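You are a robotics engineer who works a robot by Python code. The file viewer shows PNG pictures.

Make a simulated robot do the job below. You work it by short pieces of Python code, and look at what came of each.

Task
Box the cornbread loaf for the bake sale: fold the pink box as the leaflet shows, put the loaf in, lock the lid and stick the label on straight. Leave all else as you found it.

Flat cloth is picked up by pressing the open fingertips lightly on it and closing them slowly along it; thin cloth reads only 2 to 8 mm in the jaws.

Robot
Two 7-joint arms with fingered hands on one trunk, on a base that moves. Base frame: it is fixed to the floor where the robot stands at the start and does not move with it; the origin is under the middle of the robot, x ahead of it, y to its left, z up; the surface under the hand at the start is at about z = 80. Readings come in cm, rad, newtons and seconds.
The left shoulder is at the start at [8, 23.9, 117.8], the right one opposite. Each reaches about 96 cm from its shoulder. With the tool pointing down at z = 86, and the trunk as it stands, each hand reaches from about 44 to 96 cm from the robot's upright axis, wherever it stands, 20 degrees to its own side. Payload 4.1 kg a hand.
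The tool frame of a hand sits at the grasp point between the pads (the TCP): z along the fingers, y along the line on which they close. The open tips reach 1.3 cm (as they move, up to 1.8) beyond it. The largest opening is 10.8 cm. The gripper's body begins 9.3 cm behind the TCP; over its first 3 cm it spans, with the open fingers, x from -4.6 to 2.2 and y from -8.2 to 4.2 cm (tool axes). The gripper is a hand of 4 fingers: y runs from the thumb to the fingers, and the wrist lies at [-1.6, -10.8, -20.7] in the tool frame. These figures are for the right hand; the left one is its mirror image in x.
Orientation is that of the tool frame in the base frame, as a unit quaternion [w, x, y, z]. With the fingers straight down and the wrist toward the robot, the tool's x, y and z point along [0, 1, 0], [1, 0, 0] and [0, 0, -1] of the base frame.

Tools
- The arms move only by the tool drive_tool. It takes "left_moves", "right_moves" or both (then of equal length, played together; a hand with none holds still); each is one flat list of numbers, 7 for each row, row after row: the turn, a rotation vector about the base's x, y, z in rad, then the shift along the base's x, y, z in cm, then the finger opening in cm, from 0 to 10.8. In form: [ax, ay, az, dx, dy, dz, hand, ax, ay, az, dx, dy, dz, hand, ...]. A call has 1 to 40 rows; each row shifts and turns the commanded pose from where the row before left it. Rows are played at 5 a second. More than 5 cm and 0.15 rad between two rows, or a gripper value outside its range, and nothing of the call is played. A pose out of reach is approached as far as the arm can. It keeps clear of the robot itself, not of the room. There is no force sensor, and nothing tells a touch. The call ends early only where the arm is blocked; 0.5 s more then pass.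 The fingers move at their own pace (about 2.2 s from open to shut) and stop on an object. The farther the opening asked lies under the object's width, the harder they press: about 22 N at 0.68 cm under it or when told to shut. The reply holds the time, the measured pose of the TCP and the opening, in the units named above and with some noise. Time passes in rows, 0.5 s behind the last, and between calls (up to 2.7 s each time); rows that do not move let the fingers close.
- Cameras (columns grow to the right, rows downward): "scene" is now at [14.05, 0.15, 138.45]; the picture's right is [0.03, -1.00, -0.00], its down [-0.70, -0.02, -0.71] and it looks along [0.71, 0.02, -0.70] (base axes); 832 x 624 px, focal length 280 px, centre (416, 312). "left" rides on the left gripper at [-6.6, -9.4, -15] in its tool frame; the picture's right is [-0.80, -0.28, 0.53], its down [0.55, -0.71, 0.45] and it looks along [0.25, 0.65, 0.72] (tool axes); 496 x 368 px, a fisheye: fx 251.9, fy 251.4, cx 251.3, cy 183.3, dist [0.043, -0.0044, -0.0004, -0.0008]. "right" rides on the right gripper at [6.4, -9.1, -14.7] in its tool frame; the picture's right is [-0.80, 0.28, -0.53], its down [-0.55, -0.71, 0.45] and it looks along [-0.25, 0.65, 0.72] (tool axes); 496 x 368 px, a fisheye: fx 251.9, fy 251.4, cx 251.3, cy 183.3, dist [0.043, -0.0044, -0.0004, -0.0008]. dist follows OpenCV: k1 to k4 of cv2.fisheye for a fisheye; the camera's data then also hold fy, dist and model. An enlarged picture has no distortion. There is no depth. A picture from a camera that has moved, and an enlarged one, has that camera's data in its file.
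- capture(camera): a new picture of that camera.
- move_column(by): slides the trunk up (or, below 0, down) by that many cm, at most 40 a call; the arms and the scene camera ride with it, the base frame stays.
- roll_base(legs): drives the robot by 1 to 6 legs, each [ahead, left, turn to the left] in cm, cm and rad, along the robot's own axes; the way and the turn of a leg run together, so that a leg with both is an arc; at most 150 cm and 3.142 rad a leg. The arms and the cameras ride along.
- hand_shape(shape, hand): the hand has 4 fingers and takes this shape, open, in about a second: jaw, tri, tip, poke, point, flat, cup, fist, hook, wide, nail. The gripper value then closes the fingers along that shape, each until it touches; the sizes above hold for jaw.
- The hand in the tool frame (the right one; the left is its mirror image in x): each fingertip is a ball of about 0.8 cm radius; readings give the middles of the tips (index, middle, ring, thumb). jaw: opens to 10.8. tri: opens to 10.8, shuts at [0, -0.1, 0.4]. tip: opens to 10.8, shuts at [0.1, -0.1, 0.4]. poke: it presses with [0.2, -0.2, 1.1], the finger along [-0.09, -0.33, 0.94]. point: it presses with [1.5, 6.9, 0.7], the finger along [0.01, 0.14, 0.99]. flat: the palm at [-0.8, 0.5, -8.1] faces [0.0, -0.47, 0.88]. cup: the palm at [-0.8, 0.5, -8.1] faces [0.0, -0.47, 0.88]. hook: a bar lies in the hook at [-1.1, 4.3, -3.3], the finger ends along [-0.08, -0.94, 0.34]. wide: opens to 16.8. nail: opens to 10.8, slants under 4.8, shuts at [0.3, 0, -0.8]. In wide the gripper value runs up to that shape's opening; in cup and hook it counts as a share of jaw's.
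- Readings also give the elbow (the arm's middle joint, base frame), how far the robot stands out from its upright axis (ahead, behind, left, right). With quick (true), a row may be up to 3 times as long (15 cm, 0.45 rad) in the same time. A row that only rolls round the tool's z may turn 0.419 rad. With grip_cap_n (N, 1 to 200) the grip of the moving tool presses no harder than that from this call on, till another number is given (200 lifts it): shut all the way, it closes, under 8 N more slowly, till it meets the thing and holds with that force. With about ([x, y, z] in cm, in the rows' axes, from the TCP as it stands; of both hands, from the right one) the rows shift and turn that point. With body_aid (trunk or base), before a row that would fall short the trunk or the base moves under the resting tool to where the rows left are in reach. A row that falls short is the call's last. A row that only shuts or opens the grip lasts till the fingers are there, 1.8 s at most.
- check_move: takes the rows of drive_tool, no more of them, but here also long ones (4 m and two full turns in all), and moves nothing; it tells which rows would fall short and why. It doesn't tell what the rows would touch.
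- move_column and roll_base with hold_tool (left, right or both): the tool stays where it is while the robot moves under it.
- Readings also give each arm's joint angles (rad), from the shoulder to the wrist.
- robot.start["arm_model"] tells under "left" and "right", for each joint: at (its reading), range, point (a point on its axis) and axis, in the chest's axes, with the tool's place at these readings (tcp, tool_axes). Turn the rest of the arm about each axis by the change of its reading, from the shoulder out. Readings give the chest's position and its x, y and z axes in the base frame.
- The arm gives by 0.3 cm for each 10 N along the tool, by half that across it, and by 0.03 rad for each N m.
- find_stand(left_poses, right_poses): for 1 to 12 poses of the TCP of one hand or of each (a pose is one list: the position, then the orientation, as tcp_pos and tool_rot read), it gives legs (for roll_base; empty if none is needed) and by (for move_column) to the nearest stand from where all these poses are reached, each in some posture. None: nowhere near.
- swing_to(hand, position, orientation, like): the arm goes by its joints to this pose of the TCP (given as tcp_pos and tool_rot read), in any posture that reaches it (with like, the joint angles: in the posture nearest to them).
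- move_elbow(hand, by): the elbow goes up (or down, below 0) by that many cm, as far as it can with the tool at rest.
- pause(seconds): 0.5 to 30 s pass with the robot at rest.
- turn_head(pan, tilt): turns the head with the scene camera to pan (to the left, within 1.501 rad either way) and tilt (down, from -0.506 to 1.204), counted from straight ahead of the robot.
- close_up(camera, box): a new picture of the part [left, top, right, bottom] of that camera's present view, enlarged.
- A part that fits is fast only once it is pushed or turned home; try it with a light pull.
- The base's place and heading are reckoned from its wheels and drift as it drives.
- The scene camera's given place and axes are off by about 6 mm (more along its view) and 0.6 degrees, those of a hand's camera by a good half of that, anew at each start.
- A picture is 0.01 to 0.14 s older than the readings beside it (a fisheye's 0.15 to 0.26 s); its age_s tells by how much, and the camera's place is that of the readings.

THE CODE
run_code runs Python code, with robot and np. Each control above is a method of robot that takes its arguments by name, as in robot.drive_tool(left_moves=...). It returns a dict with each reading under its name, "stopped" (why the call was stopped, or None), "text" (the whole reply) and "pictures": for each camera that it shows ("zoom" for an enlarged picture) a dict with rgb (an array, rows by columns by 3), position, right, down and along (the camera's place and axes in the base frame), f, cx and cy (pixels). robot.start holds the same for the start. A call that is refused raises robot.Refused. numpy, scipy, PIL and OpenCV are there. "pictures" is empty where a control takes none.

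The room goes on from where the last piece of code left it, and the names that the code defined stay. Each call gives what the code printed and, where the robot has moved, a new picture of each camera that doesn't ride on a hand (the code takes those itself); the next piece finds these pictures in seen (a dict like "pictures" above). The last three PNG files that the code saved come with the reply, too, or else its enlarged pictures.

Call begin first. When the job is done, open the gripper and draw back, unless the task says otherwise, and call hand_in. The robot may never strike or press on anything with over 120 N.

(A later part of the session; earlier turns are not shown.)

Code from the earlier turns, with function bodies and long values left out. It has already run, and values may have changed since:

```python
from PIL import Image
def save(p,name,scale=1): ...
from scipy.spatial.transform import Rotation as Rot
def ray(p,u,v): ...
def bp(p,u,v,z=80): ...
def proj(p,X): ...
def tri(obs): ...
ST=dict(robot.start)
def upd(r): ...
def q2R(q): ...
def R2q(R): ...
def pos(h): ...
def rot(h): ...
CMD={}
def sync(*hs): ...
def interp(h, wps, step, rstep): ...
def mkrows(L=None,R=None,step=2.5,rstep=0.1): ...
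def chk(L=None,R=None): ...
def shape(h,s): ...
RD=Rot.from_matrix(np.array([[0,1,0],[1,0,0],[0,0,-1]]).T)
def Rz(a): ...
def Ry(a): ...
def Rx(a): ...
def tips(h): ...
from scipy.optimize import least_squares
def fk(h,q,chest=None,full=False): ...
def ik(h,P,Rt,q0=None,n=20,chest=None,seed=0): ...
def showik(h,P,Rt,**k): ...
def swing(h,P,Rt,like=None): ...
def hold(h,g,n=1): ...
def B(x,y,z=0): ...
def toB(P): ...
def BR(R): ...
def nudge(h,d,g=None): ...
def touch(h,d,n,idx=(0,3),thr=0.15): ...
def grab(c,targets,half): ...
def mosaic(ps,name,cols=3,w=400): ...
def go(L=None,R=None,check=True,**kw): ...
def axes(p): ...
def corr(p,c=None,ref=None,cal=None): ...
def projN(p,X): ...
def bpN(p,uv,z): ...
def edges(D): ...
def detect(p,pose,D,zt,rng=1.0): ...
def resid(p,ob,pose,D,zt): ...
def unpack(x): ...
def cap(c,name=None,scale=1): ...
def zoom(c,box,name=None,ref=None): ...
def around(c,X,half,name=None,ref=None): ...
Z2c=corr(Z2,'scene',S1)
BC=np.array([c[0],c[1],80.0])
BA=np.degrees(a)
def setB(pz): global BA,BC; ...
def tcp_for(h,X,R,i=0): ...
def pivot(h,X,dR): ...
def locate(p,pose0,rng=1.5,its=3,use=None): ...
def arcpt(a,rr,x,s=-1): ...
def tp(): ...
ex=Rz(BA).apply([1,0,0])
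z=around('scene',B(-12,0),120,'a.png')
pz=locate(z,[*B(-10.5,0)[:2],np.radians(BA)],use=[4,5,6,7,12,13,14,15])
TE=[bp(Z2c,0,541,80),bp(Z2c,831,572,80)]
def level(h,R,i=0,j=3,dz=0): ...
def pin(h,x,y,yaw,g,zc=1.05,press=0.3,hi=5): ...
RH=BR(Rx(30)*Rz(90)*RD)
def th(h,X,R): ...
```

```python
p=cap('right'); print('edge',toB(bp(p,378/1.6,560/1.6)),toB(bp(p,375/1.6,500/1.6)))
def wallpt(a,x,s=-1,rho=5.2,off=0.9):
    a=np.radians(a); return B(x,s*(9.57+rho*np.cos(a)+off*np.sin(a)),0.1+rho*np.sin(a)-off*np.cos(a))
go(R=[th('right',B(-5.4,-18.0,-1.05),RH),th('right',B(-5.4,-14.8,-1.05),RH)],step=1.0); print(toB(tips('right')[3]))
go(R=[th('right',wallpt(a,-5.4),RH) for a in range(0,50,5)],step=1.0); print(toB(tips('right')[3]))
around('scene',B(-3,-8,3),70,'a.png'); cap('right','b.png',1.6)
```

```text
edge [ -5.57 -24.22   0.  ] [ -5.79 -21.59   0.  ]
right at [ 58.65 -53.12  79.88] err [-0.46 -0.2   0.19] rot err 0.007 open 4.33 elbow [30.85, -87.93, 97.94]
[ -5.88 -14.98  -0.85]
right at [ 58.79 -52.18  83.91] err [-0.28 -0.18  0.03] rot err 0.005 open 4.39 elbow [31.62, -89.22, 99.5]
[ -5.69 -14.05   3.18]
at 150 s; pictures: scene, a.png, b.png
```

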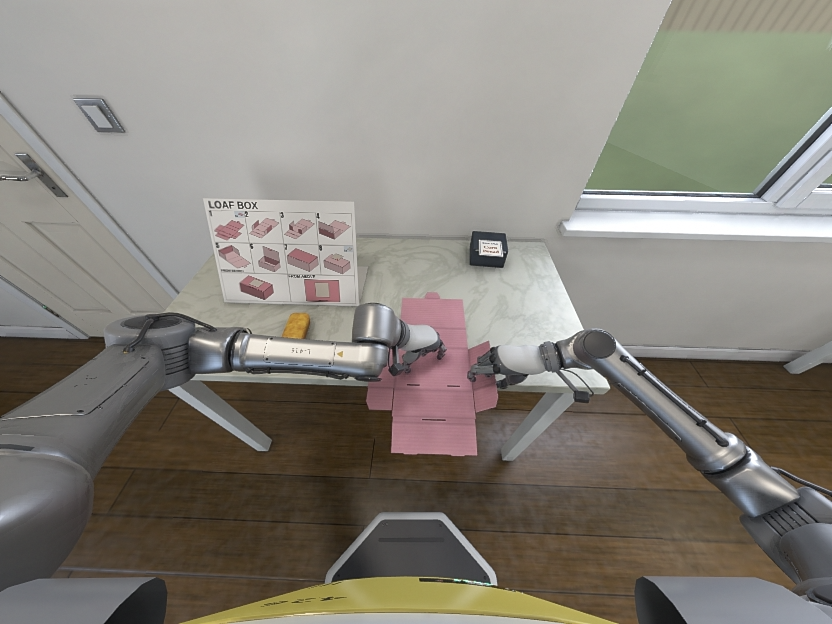

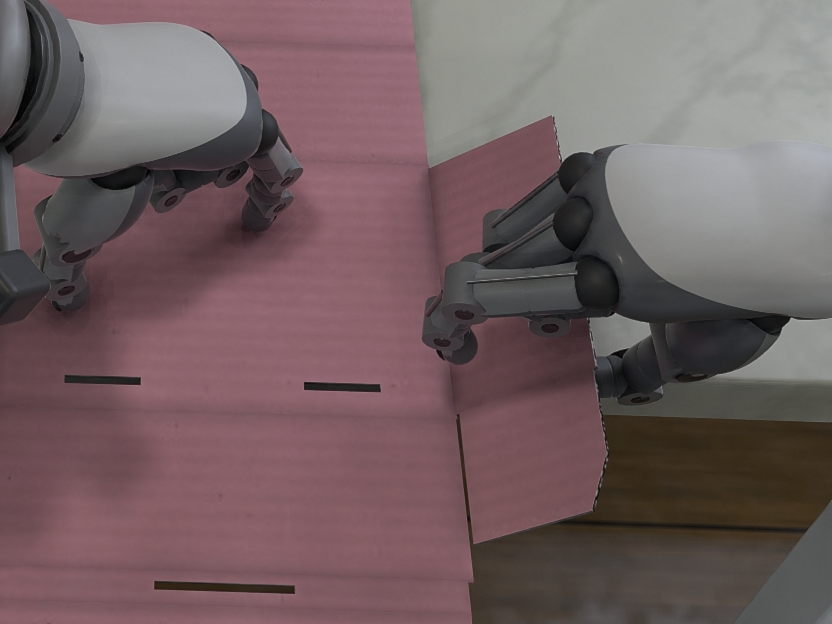

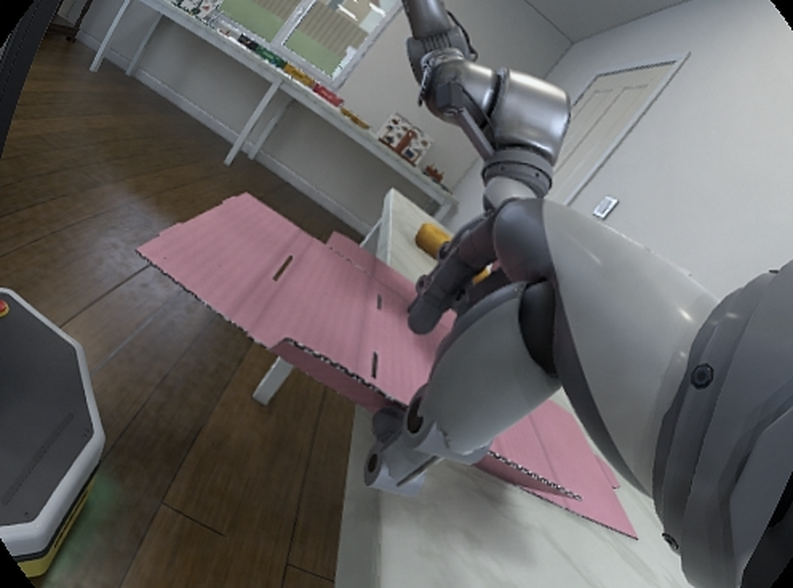

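```python
from PIL import ImageDraw
def Tm(R=None,t=(0,0,0)):
    M=np.eye(4); 
    if R is not None: M[:3,:3]=R.as_matrix()
    M[:3,3]=t; return M
def model(sL=0,sR=0,eL=0,eR=0,f=0,r=0,i=0,b=0,l=0,t=0):
    T0=Tm(Rz(BA),BC+[0,0,0.1]); out={}
    def add(n,T,poly): out[n]=(T@np.array([[x,y,0,1] for x,y in poly]).T).T[:,:3]
    add('floor',T0,[(-6.1,-9.57),(-6.1,9.57),(6.1,9.57),(6.1,-9.57)])
    for s in (1,-1): add('slot%d'%s,T0,[(-5.05,s*3.4),(-5.05,s*6.57),(-4.75,s*6.57),(-4.75,s*3.4)])
    for s,a,e,n in ((1,sL,eL,'L'),(-1,sR,eR,'R')):
        T=T0@Tm(Rx(s*a),(0,s*9.57,0)); add('side'+n,T,[(-6,0),(-6,s*6.57),(6,s*6.57),(6,0)])
        T=T@Tm(Ry(e),(-6,0,0)); add('ear'+n,T,[(0,s*.25),(-5.43,s*.25),(-5.43,s*5.45),(-3.7,s*6.42),(0,s*6.42)])
    T=T0@Tm(Ry(f),(-6.1,0,0)); add('front',T,[(0,-9.55),(-6.73,-9.55),(-6.73,9.55),(0,9.55)])
    T=T@Tm(Ry(r),(-6.73,0,0)); add('rim',T,[(0,-9.35),(-1.24,-9.35),(-1.24,9.35),(0,9.35)]); add('rslot',T,[(-.35,-2.68),(-.65,-2.68),(-.65,2.68),(-.35,2.68)])
    T=T@Tm(Ry(i),(-1.24,0,0)); add('inner',T,[(0,-9.3),(-6.42,-9.1),(-6.42,-6.55),(-6.66,-6.3),(-6.66,-3.65),(-6.42,-3.4),(-6.42,3.4),(-6.66,3.65),(-6.66,6.3),(-6.42,6.55),(-6.42,9.1),(0,9.3)])
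    T=T0@Tm(Ry(-b),(6.1,0,0)); add('back',T,[(0,-9.55),(6.93,-9.55),(6.93,9.55),(0,9.55)])
    T=T@Tm(Ry(-l),(6.93,0,0)); add('lid',T,[(0,-9.55),(11.74,-9.55),(11.74,9.55),(0,9.55)])
    T=T@Tm(Ry(-t),(11.74,0,0)); add('tongue',T,[(0,-2.62),(2.76,-1.72),(2.76,1.72),(0,2.62)])
    return out
ANG=dict(sL=0,sR=0,eL=0,eR=0,f=0,r=0,i=0,b=0,l=0,t=0)
def overlay(p,name,scale=1,marks=(),only=None,**a):
    m=model(**{**ANG,**a}); im=Image.fromarray(p['rgb']); im=im.resize((int(im.width*scale),int(im.height*scale)),Image.LANCZOS); d=ImageDraw.Draw(im)
    for n,P in m.items():
        if only and n not in only: continue
        Q=np.concatenate([np.linspace(P[k],P[(k+1)%len(P)],8) for k in range(len(P))]); uv=(projN(p,Q)+0.5)*scale-0.5
        if np.isfinite(uv).all(): d.line([tuple(x) for x in uv],fill=(0,255,255),width=1)
    for X in marks:
        u,v=(projN(p,X)[0]+0.5)*scale-0.5; d.ellipse([u-3,v-3,u+3,v+3],outline=(255,255,0))
    im.save(name)
def fitang(obs,keys,pose=False):
    # obs: (pic,panel,vertex,u,v)
    global BC,BA
    B0,A0=BC.copy(),BA
    def f(x):
        global BC,BA
        if pose: BC=B0+[x[-3],x[-2],0]; BA=A0+x[-1]
        m=model(**{**ANG,**dict(zip(keys,x))})
        return np.concatenate([(projN(p,m[n][k])[0]-[u,v]) for p,n,k,u,v in obs])
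    s=least_squares(f,[ANG[k] for k in keys]+([0,0,0] if pose else [])); f(s.x); ANG.update(dict(zip(keys,map(float,s.x))))
    print({k:round(ANG[k],1) for k in keys},BC,round(BA,2),'res',s.fun.round(0))
go(R=[th('right',wallpt(a,-5.4+min(1,(a-45)/20)*1.4),RH) for a in range(50,111,5)],step=1.0); print(toB(tips('right')[3]))
z=around('scene',B(-3,-6,3),70); overlay(z,'a.png',sR=108)
go(R=[th('right',wallpt(a,-4.0),RH) for a in range(100,55,-10)],step=1.0)
z=around('scene',B(-3,-6,3),70); overlay(z,'b.png',sR=80)
```

```text
right at [ 59.89 -46.88  86.18] err [-0.33 -0.18  0.14] rot err 0.007 open 4.3 elbow [34.66, -87.18, 98.53]
[-4.26 -8.81  5.55]
right at [ 60.02 -50.99  84.95] err [-0.32  0.02  0.15] rot err 0.005 open 4.3 elbow [32.95, -88.15, 99.34]
at 155 s; pictures: scene, a.png, b.png
```

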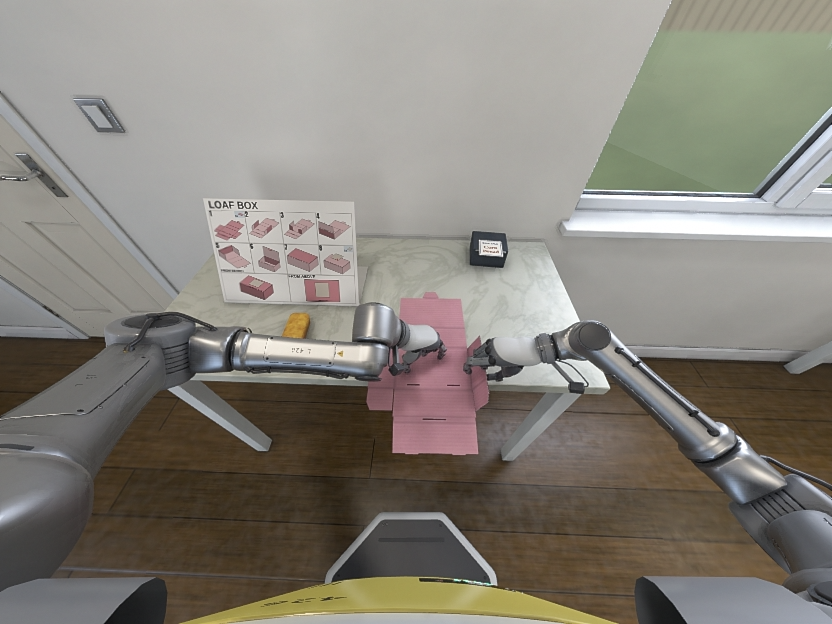

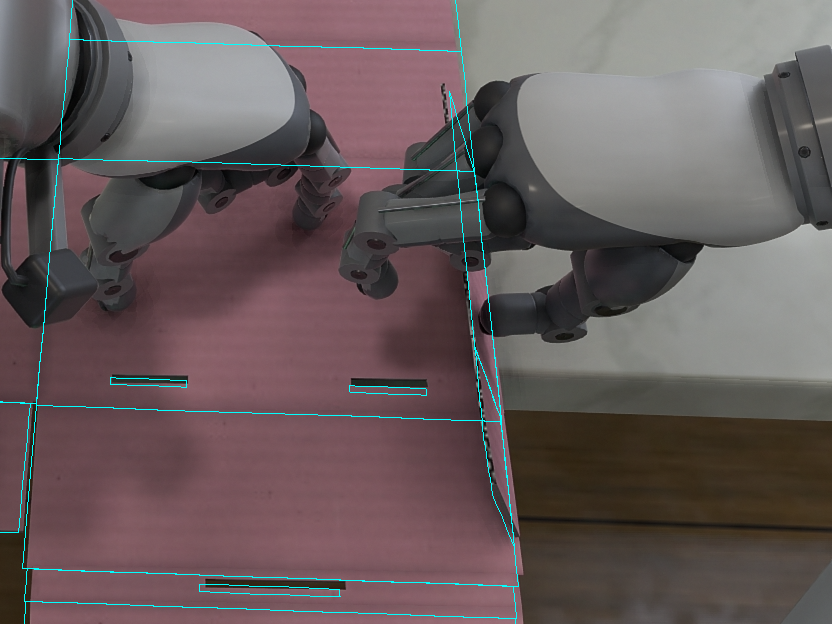

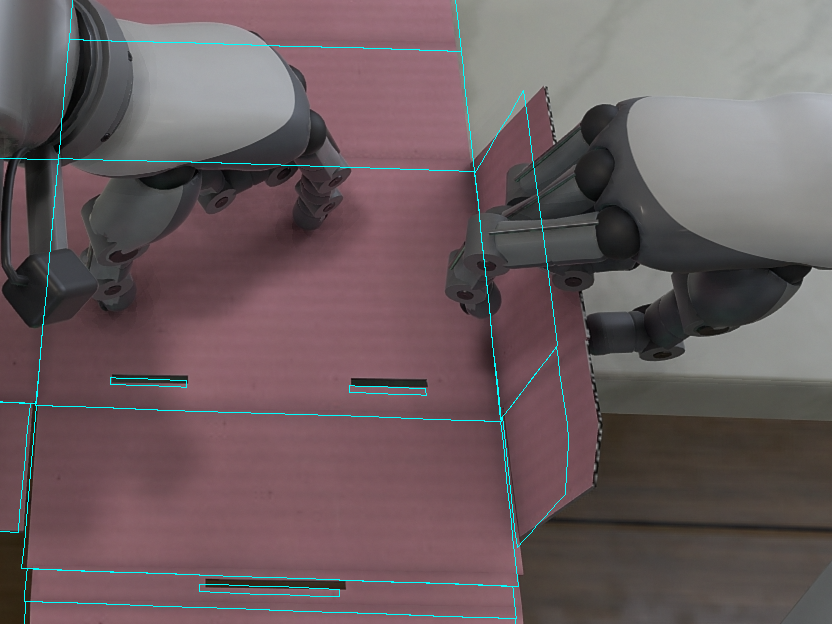

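```python
ANG['sR']=68
fitang([(z,'sideR',2,545,87),(z,'slot-1',3,351,379),(z,'slot-1',2,427,380),(z,'slot1',2,110,376),(z,'front',1,523,574),(z,'earR',2,594,486)],['sR'],pose=True)
go(R=[th('right',wallpt(a,-4.9,rho=5.0),RH) for a in list(range(70,131,6))+[134]],step=1.0); print(toB(tips('right')[3]))
z=around('scene',B(-3,-6,3),70); overlay(z,'a.png',sR=132)
go(R=[th('right',wallpt(a,-4.9,rho=5.0),RH) for a in range(124,60,-10)],step=1.0)
z=around('scene',B(-3,-6,3),70); overlay(z,'b.png',sR=90)
```

```text
{'sR': 69.1} [ 64.24 -40.83  80.  ] 3.93 res [-0. -1. -1.  0. -1.  0.  2. -0. -0.  1.  0. -0.]
right at [ 59.31 -44.93  85.09] err [-0.24 -0.12  0.09] rot err 0.007 open 4.31 elbow [34.42, -85.74, 97.75]
[-5.2  -6.78  4.5 ]
right at [ 59.65 -50.87  84.72] err [-0.36 -0.18 -0.08] rot err 0.005 open 4.31 elbow [32.65, -88.58, 99.28]
at 160 s; pictures: scene, a.png, b.png
```

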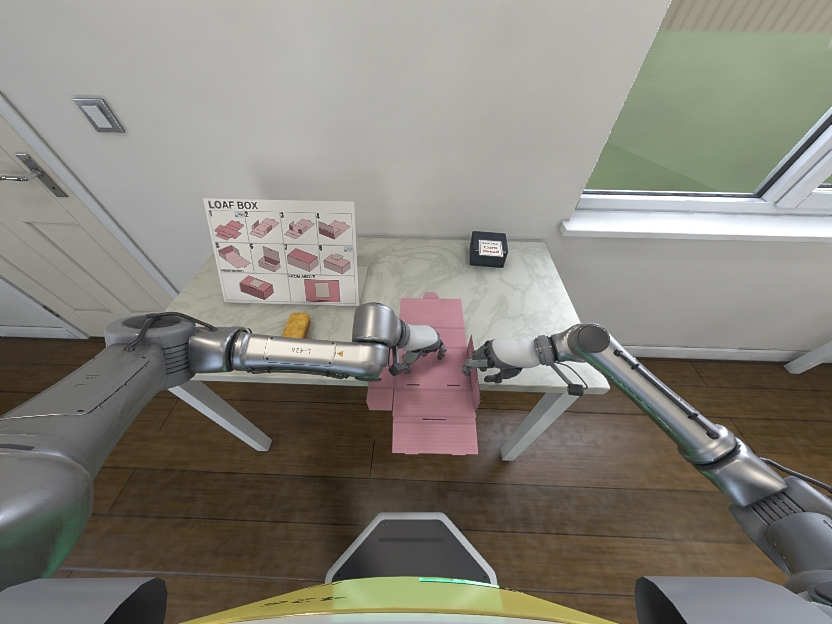

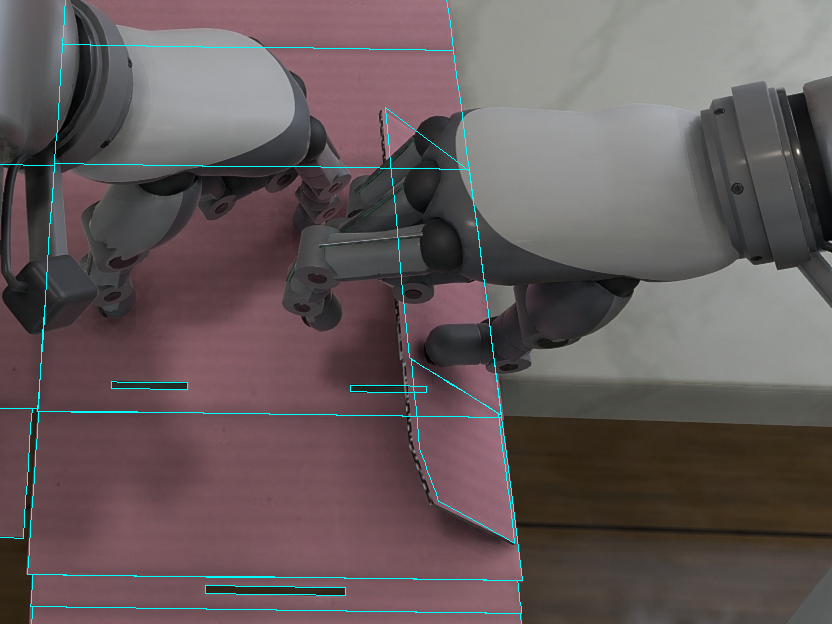

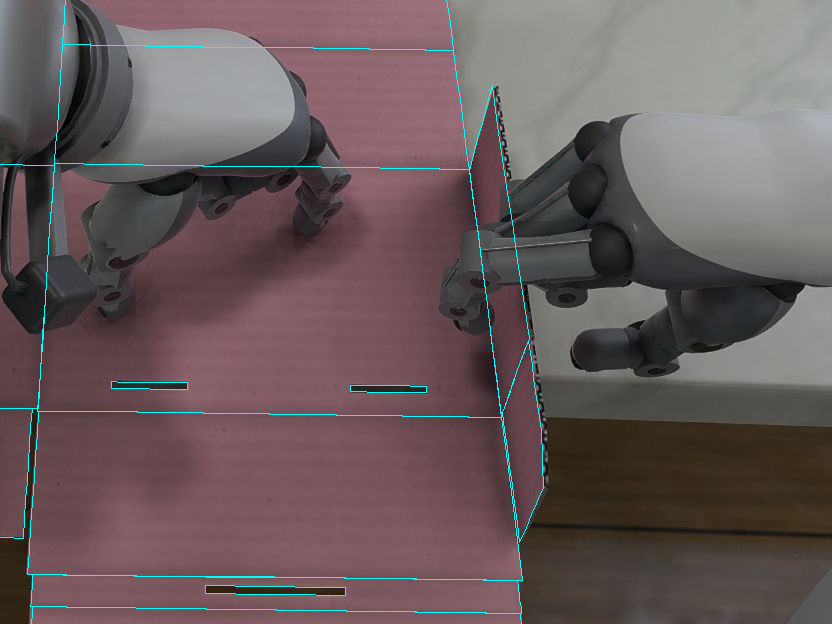

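```python
ANG['sR']=89
go(R=[(CMD['right'][0]+[0,0,6],None),(B(-3,-18,13),BR(Rz(55)*RD))])
go(L=[(CMD['left'][0]+[0,0,7],None),(B(-5,19,10),BR(Rz(-75)*RD),4.3)]); hold('left',4.3,2)
go(R=[(B(1.5,-2.5,11),BR(Rz(50)*RD),7.0)])
pin('right',1.7,-2.5,50,7.0,zc=1.03,press=0.35,hi=4)
LH=BR(Rx(-30)*Rz(-90)*RD)
go(L=[th('left',B(-5.6,20,6),LH),th('left',B(-5.7,18.5,1.5),LH)])
print(toB(tips('left')[3]),toB(tips('left')[0]),[toB(t) for t in TE])
z=around('scene',B(-3,6,3),90); overlay(z,'a.png'); overlay(cap('left'),'b.png',1.6)
```

```text
right at [ 62.16 -59.09  93.13] err [-0.32 -0.1   0.13] rot err 0.002 open 4.31 elbow [34.78, -93.48, 106.8]
left at [ 58.   -22.12  89.88] err [ 0.05  0.1  -0.12] rot err 0.007 open 4.38 elbow [39.52, 16.69, 122.31]
right at [ 65.71 -43.38  90.95] err [-0.2  -0.16 -0.05] rot err 0.013 open 6.96 elbow [44.2, -80.34, 99.81]
right pinned [4.04 0.91 1.08] [-1.1  -5.93  1.18] lag 0.43
left at [ 57.27 -25.66  82.19] err [-0.14  0.19  0.02] rot err 0.004 open 4.37 elbow [36.05, 15.87, 110.6]
[-5.82 18.7   1.51] [-6.01 13.53  4.34] [array([-3.65, 15.92,  0.  ]), array([ -4.48, -16.69,   0.  ])]
at 175 s; pictures: scene, a.png, b.png
```

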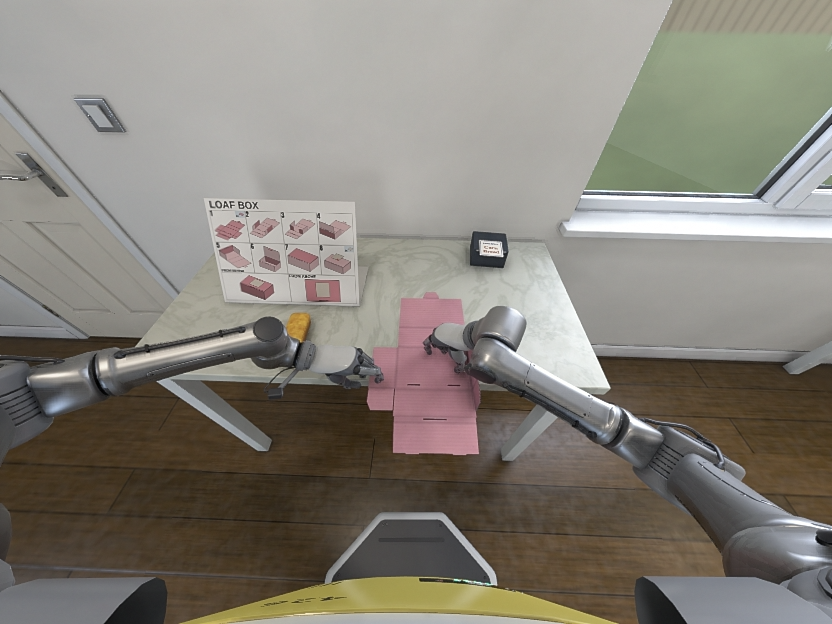

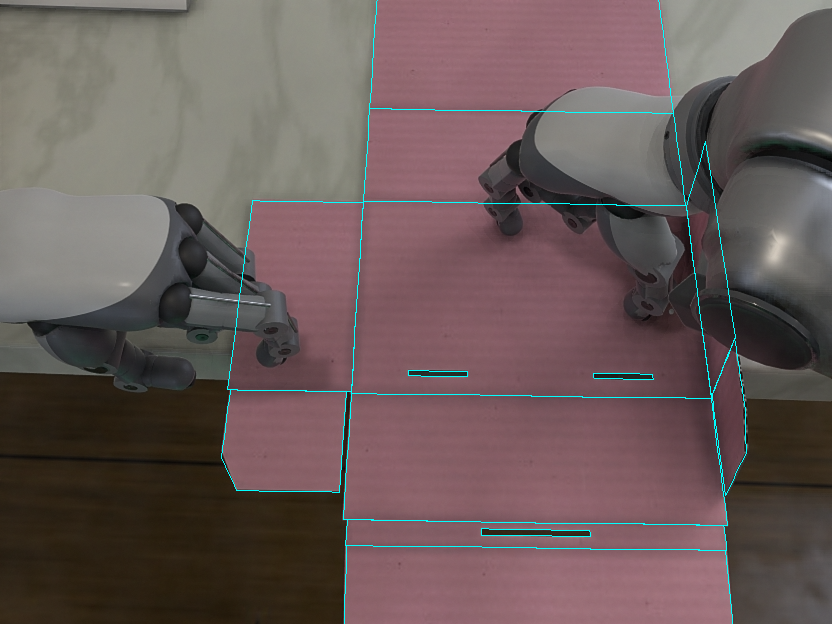

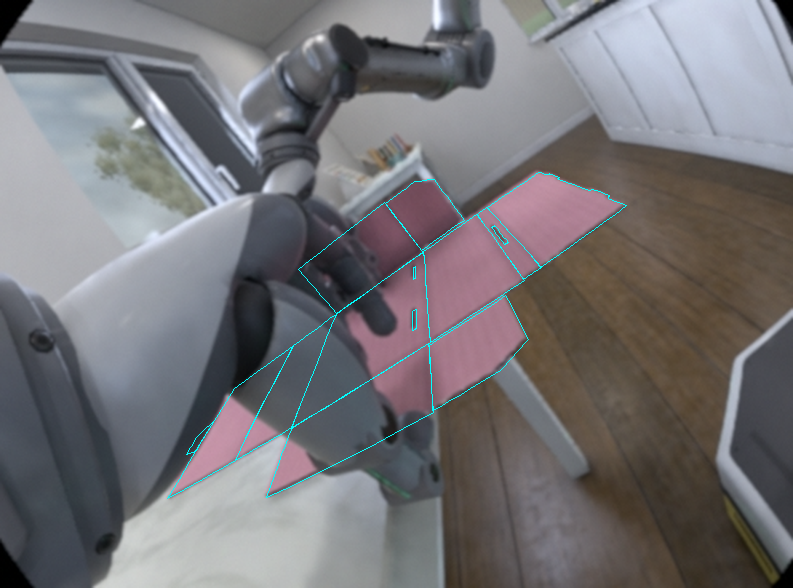

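```python
p=cap('left'); zz=around('left',B(-4,21,0),50,ref=p); overlay(zz,'a.png',1.5,marks=[B(x,y,0) for x in (-3.5,-4,-4.5,-5) for y in (22,24)])
zz=around('scene',B(-4,21,0),25); overlay(zz,'b.png',1,marks=[B(x,y,0) for x in (-3,-4,-5) for y in (17,27)])
```

```text
at 175 s; pictures: a.png, b.png
```

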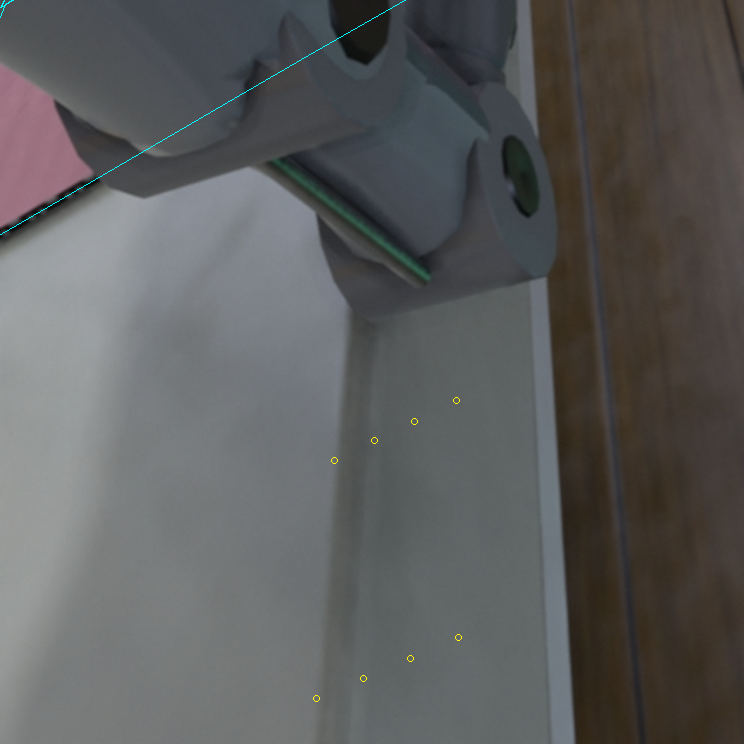

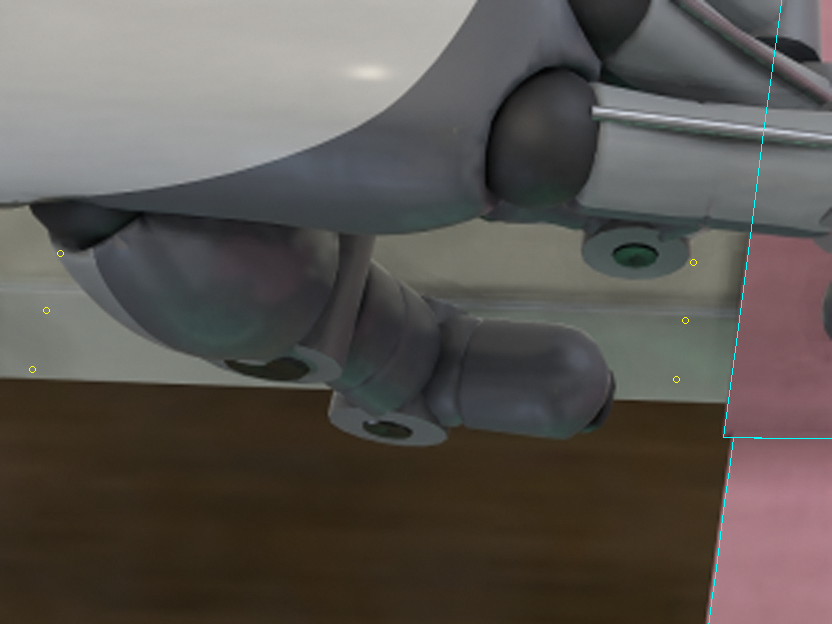

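```python
go(L=[th('left',B(-5.45,18.0,-1.05),LH),th('left',B(-5.45,14.6,-1.05),LH)],step=1.0); print(toB(tips('left')[3]))
go(L=[th('left',wallpt(a,-5.45+min(1,max(0,a-30)/20)*0.5,s=1,rho=5.0),LH) for a in range(0,100,6)],step=1.0); print(toB(tips('left')[3]))
z=around('scene',B(-3,4,3),80); overlay(z,'a.png',sL=94)
go(L=[th('left',wallpt(a,-4.95,s=1,rho=5.0),LH) for a in list(range(102,133,6))+[136]],step=1.0); print(toB(tips('left')[3]))
z=around('scene',B(-3,4,3),80); overlay(z,'b.png',sL=134)
go(L=[th('left',wallpt(a,-4.95,s=1,rho=5.0),LH) for a in range(124,60,-10)],step=1.0)
z=around('scene',B(-3,4,3),80); overlay(z,'c.png',sL=90)
```

```text
left at [ 57.85 -29.55  79.67] err [-0.08  0.18  0.05] rot err 0.004 open 4.37 elbow [38.0, 13.09, 108.46]
[-5.51 14.78 -1.01]
left at [ 58.62 -34.2   85.82] err [-0.13  0.14 -0.02] rot err 0.004 open 4.32 elbow [42.98, 11.97, 113.75]
[-5.01  9.88  5.13]
left at [ 58.69 -37.27  84.96] err [-0.22  0.21  0.06] rot err 0.004 open 4.37 elbow [45.82, 9.47, 114.28]
[-5.21  7.08  4.23]
left at [ 58.49 -31.57  84.95] err [-0.09  0.2   0.02] rot err 0.004 open 4.37 elbow [40.58, 13.69, 112.17]
at 184 s; pictures: scene, a.png, b.png, c.png
```

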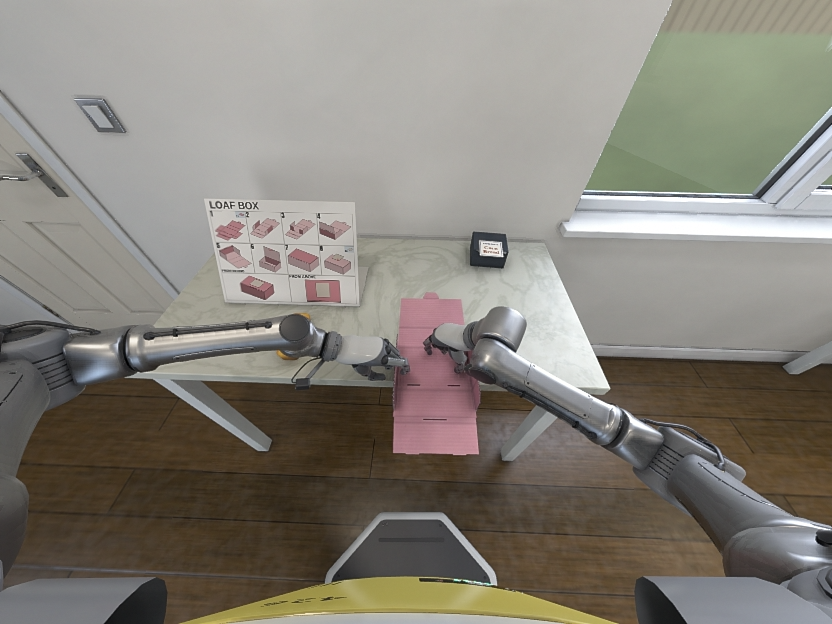

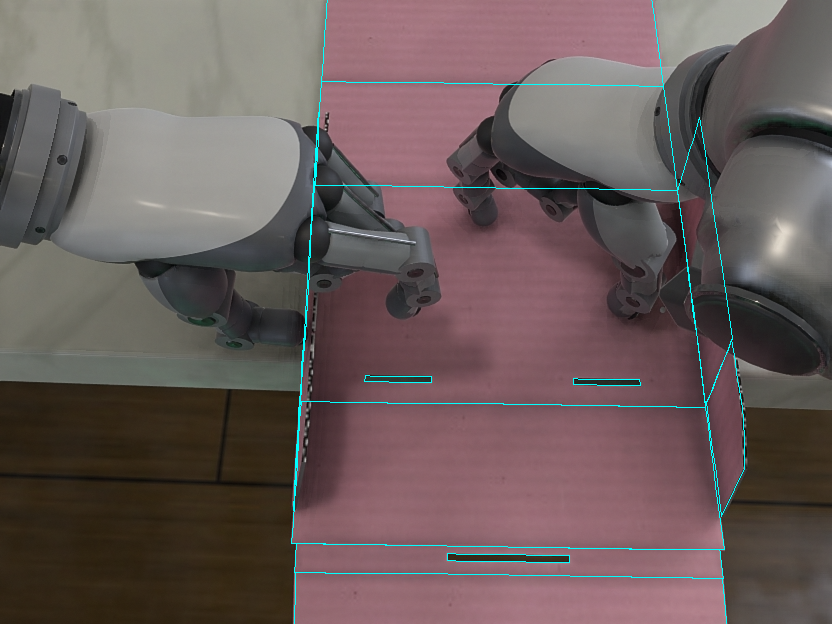

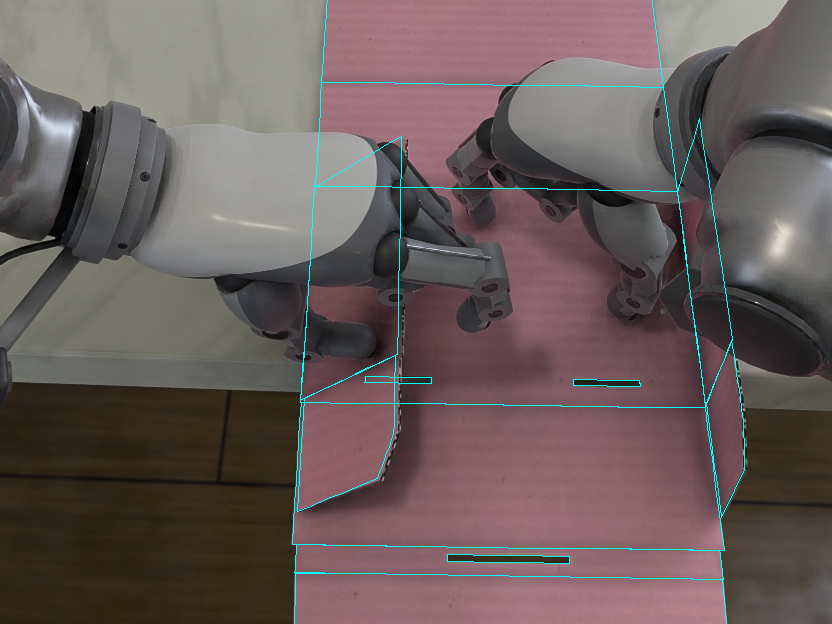

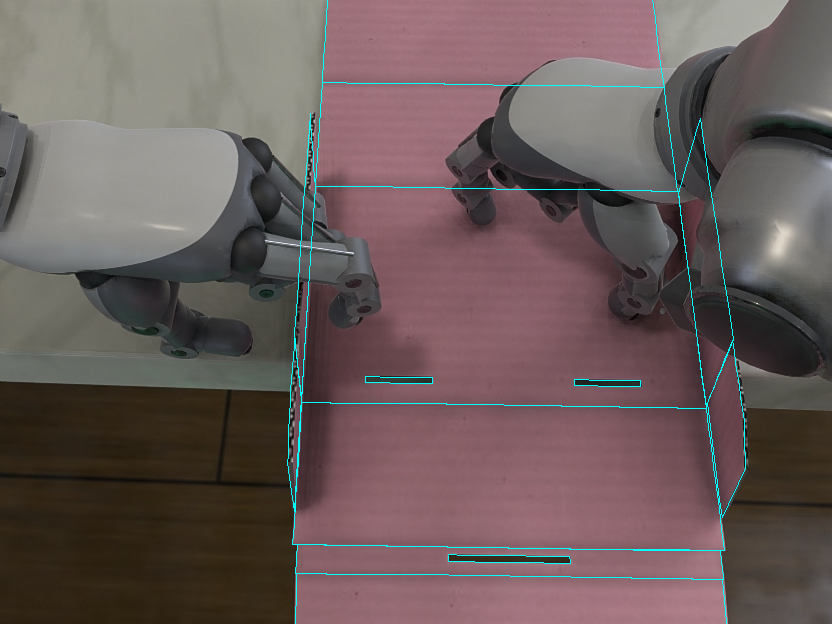

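```python
ANG['sL']=91
go(L=[(CMD['left'][0]+[0,0,6],None),(B(-8,22,18),BR(Ry(35)*Rz(-90)*RD))])
for i,s in enumerate(('poke','point')):
    shape('left',s)
    z=around('scene',pos('left')+rot('left').apply([0,1,-4]),80); overlay(z,'ab'[i]+'.png',marks=tips('left'),only=['x'])
cap('left','c.png',1.6)
```

```text
left at [ 54.64 -19.38  97.91] err [-0.11  0.05 -0.09] rot err 0.003 open 4.38 elbow [44.29, 13.89, 128.22]
left poke 0.0 [[-0.27, 0.25, 0.41], [1.06, -0.39, -4.84], [2.73, -0.84, -5.3], [-0.69, -0.18, -4.18]]
left point 0.0 [[-1.55, 6.87, -0.13], [1.12, -0.78, -5.87], [2.73, -1.04, -6.5], [-1.1, 3.73, -2.81]]
at 191 s; pictures: scene, a.png, b.png, c.png
```

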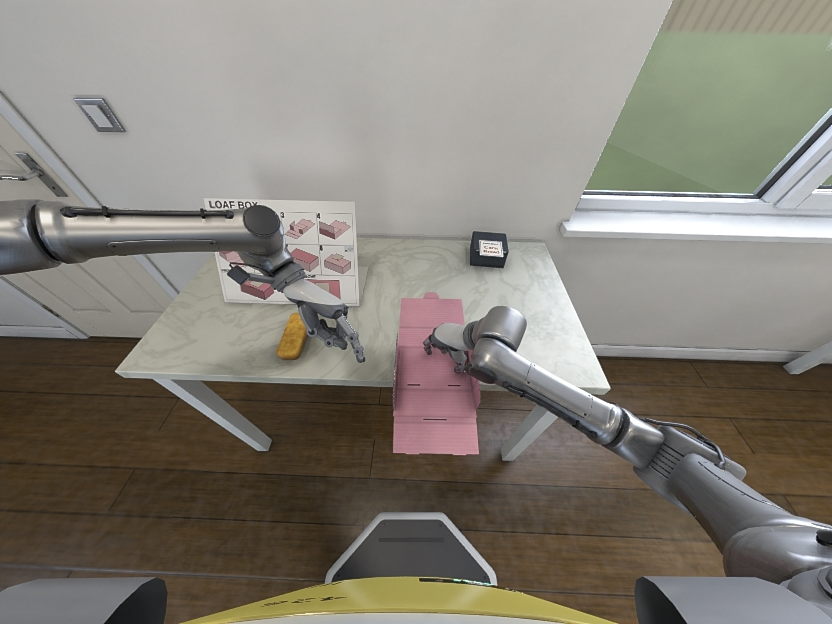

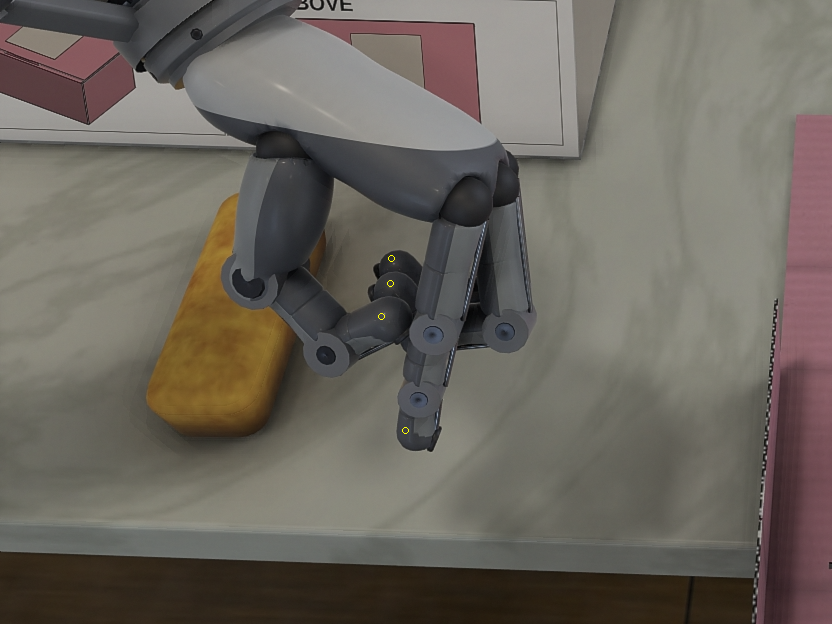

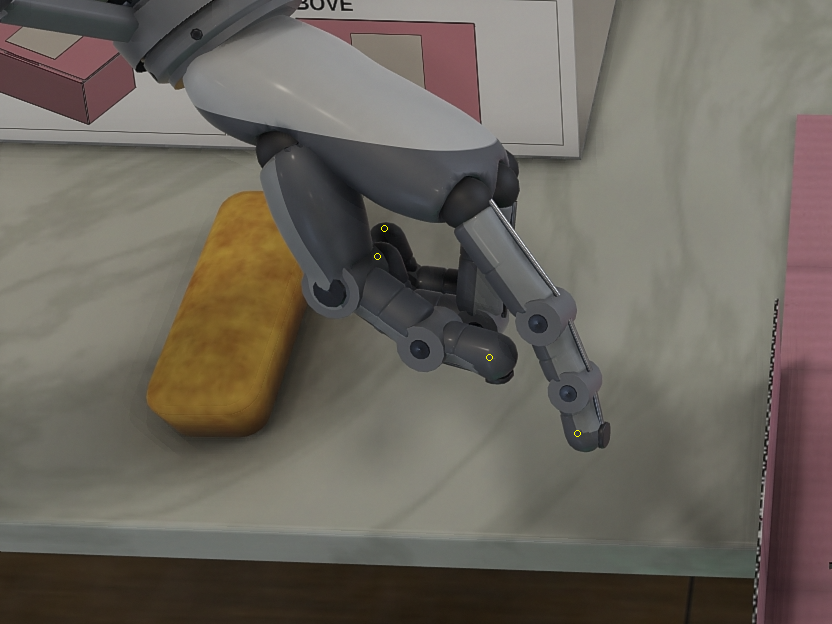

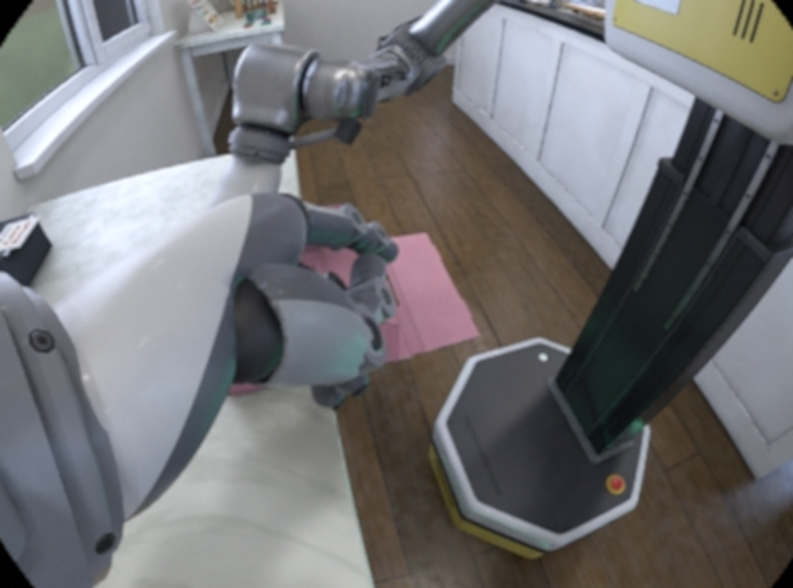

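```python
go(L=[(B(-4,24,16),BR(Rz(-60)*RD))],R=[(CMD['right'][0]+[0,0,9],None)])
go(R=[(B(0,-20,14),BR(Rz(60)*RD))])
r=upd(robot.roll_base(legs=[[-13,0,-0.02]])); sync(); print(ST['robot x, y, heading'],ST['chest position'])
z=around('scene',B(2,0,0),100); overlay(z,'a.png')
pz=locate(z,[*BC[:2],np.radians(BA)],use=[0,1,2,6,7,8,9,10,14,15]); setB(pz); overlay(z,'b.png')
```

```text
left at [ 58.5  -17.09  95.97] err [-0.11  0.07 -0.03] rot err 0.005 open 0.0 elbow [35.92, 18.98, 129.39]
right at [ 65.69 -43.29  89.81] err [-0.26 -0.21 -0.07] rot err 0.007 open 7.02 elbow [43.49, -80.76, 99.0]
right at [ 65.12 -60.91  93.86] err [-0.49 -0.13 -0.14] rot err 0.010 open 7.02 elbow [36.5, -94.16, 109.43]
[-1.3, -40.01, 0.055] [-0.35, -40.12, 125.29]
pose [ 64.16 -40.79] 3.694742470721281 n 50 edges [6, 7, 14, 15] res 0.00894619996880408
at 197 s; pictures: scene, a.png, b.png
```

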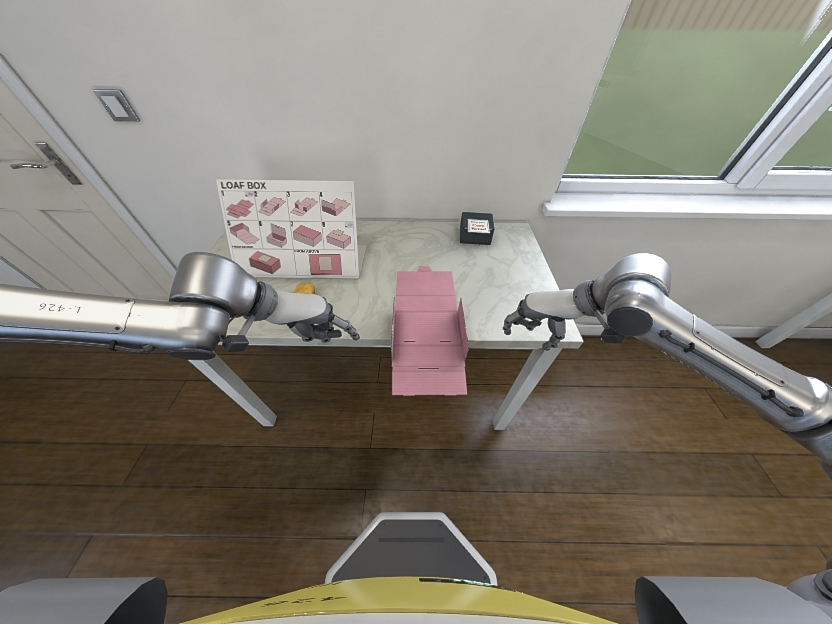

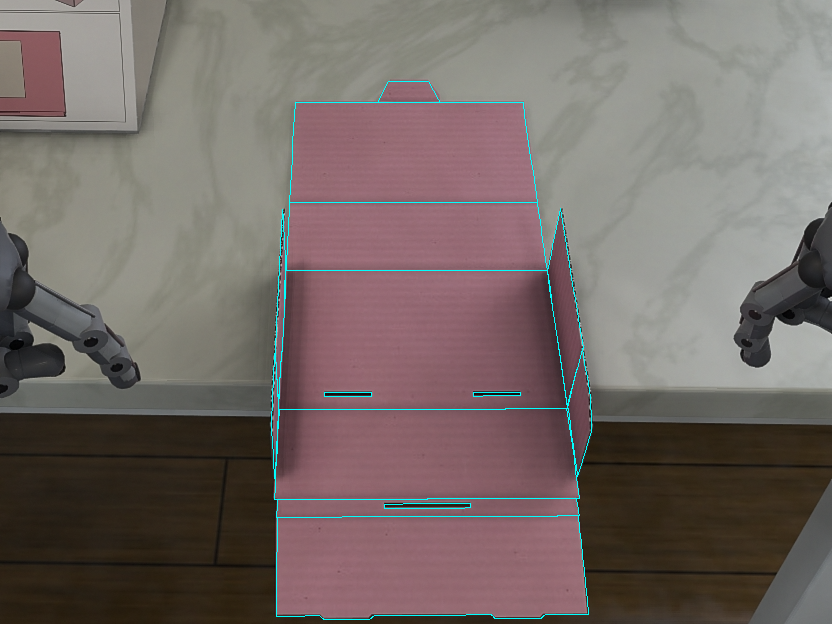

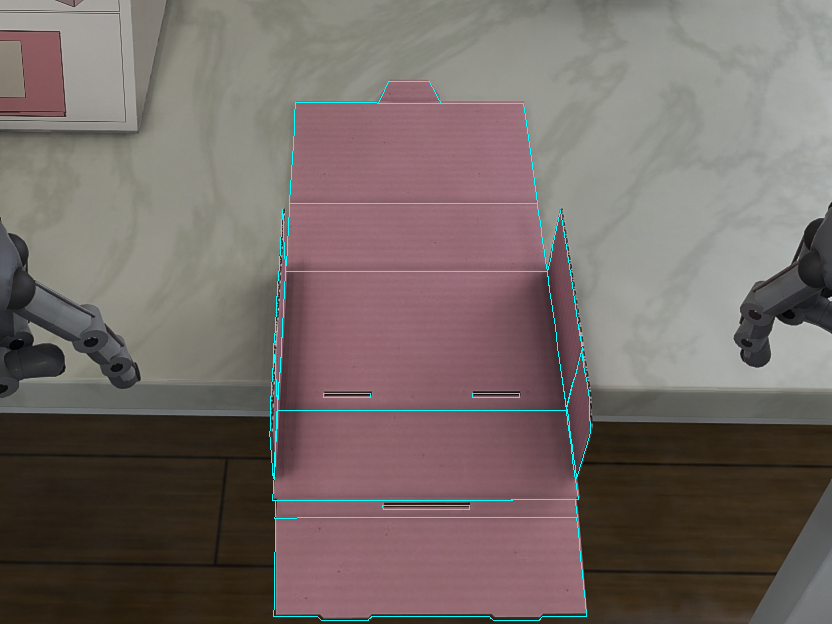

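```python
BC=np.array([64.22,-40.83,80]); BA=3.9
go(R=[(B(3.3,-1.2,12),BR(Rz(75)*RD),8.0)])
pin('right',3.3,-1.0,75,8.0,zc=1.03,press=0.4,hi=4)
def ix(h,X,R): return (tcp_for(h,X,R,0),R)
def earpose(a,s,rho=4.2,off=1.1,z=2.2,yaw=None):
    h='left' if s>0 else 'right'; r=np.radians(a)
    X=B(-6-rho*np.cos(r)-off*np.sin(r),s*(9.57-rho*np.sin(r)+off*np.cos(r)),z)
    y=(-75+max(a,0)*90/135) if yaw is None else yaw
    return ix(h,X,BR(Rz(s*y)*RD))
w0=earpose(-15,1); chk(L=[(w0[0]+[0,0,8],w0[1]),w0]+[earpose(a,1) for a in range(0,136,15)])
go(L=[(w0[0]+[0,0,8],w0[1]),w0]); print(toB(tips('left')[0]))
go(L=[earpose(a,1) for a in range(-8,72,8)],step=1.0); print(toB(tips('left')[0]))
z=around('scene',B(-4,3,3),60); overlay(z,'a.png',eL=64); overlay(cap('right'),'b.png',1.6,eL=64)
```

```text
right at [ 67.65 -41.95  91.91] err [ 0.06 -0.15 -0.09] rot err 0.005 open 8.06 elbow [40.44, -75.32, 107.77]
right pinned [4.32 3.58 1.01] [ 2.41 -5.84  1.06] lag 0.38
every row is in reach
left fingertips at the last pose, as now bent (base frame): [[59.8, -35.1, 82.2], [51.7, -35.1, 88.3], [51.0, -33.7, 89.0], [56.4, -35.8, 85.1]]
left at [ 52.55 -22.75  82.25] err [-0.31  0.1   0.07] rot err 0.004 open 0.0 elbow [33.48, 11.58, 122.0]
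[-10.05  11.84   2.28]
left at [ 49.38 -30.45  82.25] err [-0.29  0.16  0.07] rot err 0.006 open 10.37 elbow [28.36, 7.63, 105.37]
[-9.1   6.47  2.29]
at 210 s; pictures: scene, a.png, b.png
```

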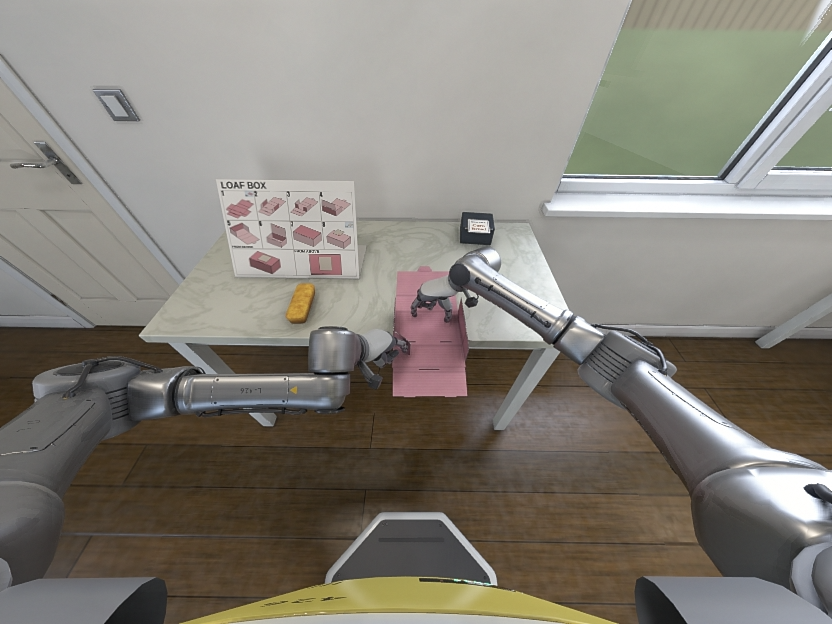

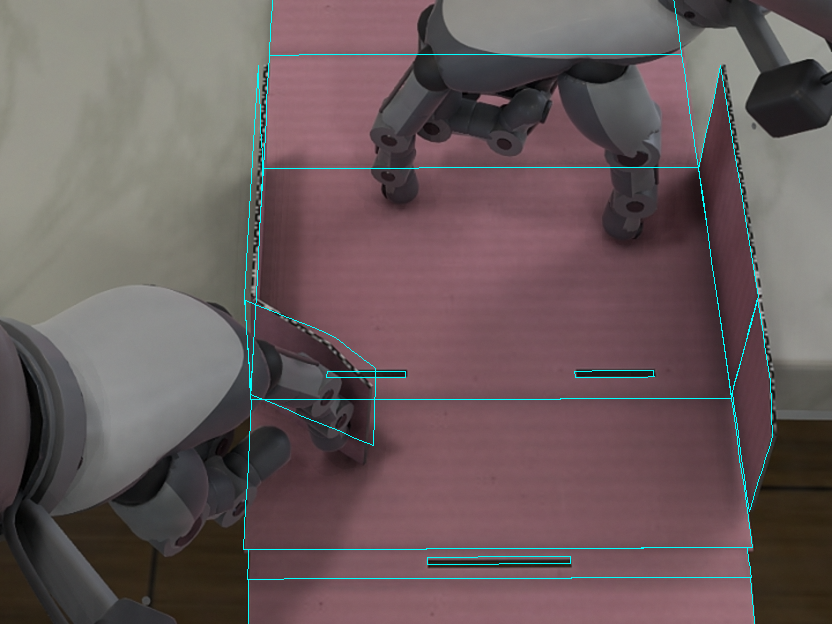

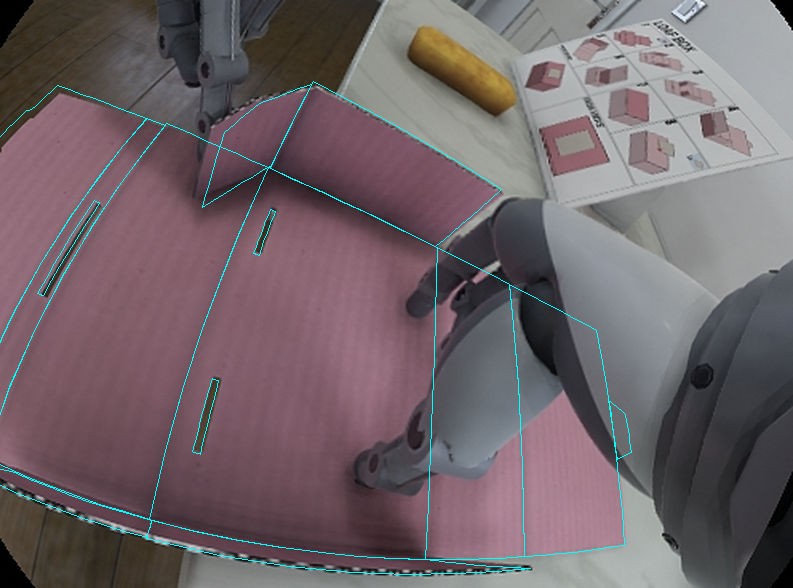

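```python
print(ST['left_fingertips'])
go(L=[earpose(a,1) for a in range(72,113,8)],step=1.0); print(toB(tips('left')[0]))
overlay(cap('right'),'a.png',1.6,eL=104)
go(L=[earpose(a,1) for a in (120,128,136,142)],step=1.0); print(toB(tips('left')[0]))
overlay(cap('right'),'b.png',1.6,eL=135)
go(L=[earpose(a,1) for a in range(130,60,-12)],step=1.5)
overlay(cap('right'),'c.png',1.6,eL=90)
```

```text
[[-1.48, 6.84, -0.02], [1.15, -0.81, -6.14], [2.67, -1.0, -6.82], [-1.06, 3.39, -2.89]]
left at [ 51.14 -34.68  82.25] err [-0.37  0.22  0.07] rot err 0.007 open 0.01 elbow [30.08, -2.08, 98.7]
[-5.89  5.59  2.11]
left at [ 53.37 -35.97  82.25] err [-0.32  0.37 -0.08] rot err 0.004 open 10.35 elbow [30.45, -7.54, 97.03]
[-3.53  6.51  2.2 ]
left at [ 49.52 -31.    82.22] err [-0.2   0.23 -0.01] rot err 0.008 open 10.35 elbow [28.24, 6.52, 104.01]
at 217 s; pictures: scene, a.png, b.png, c.png
```

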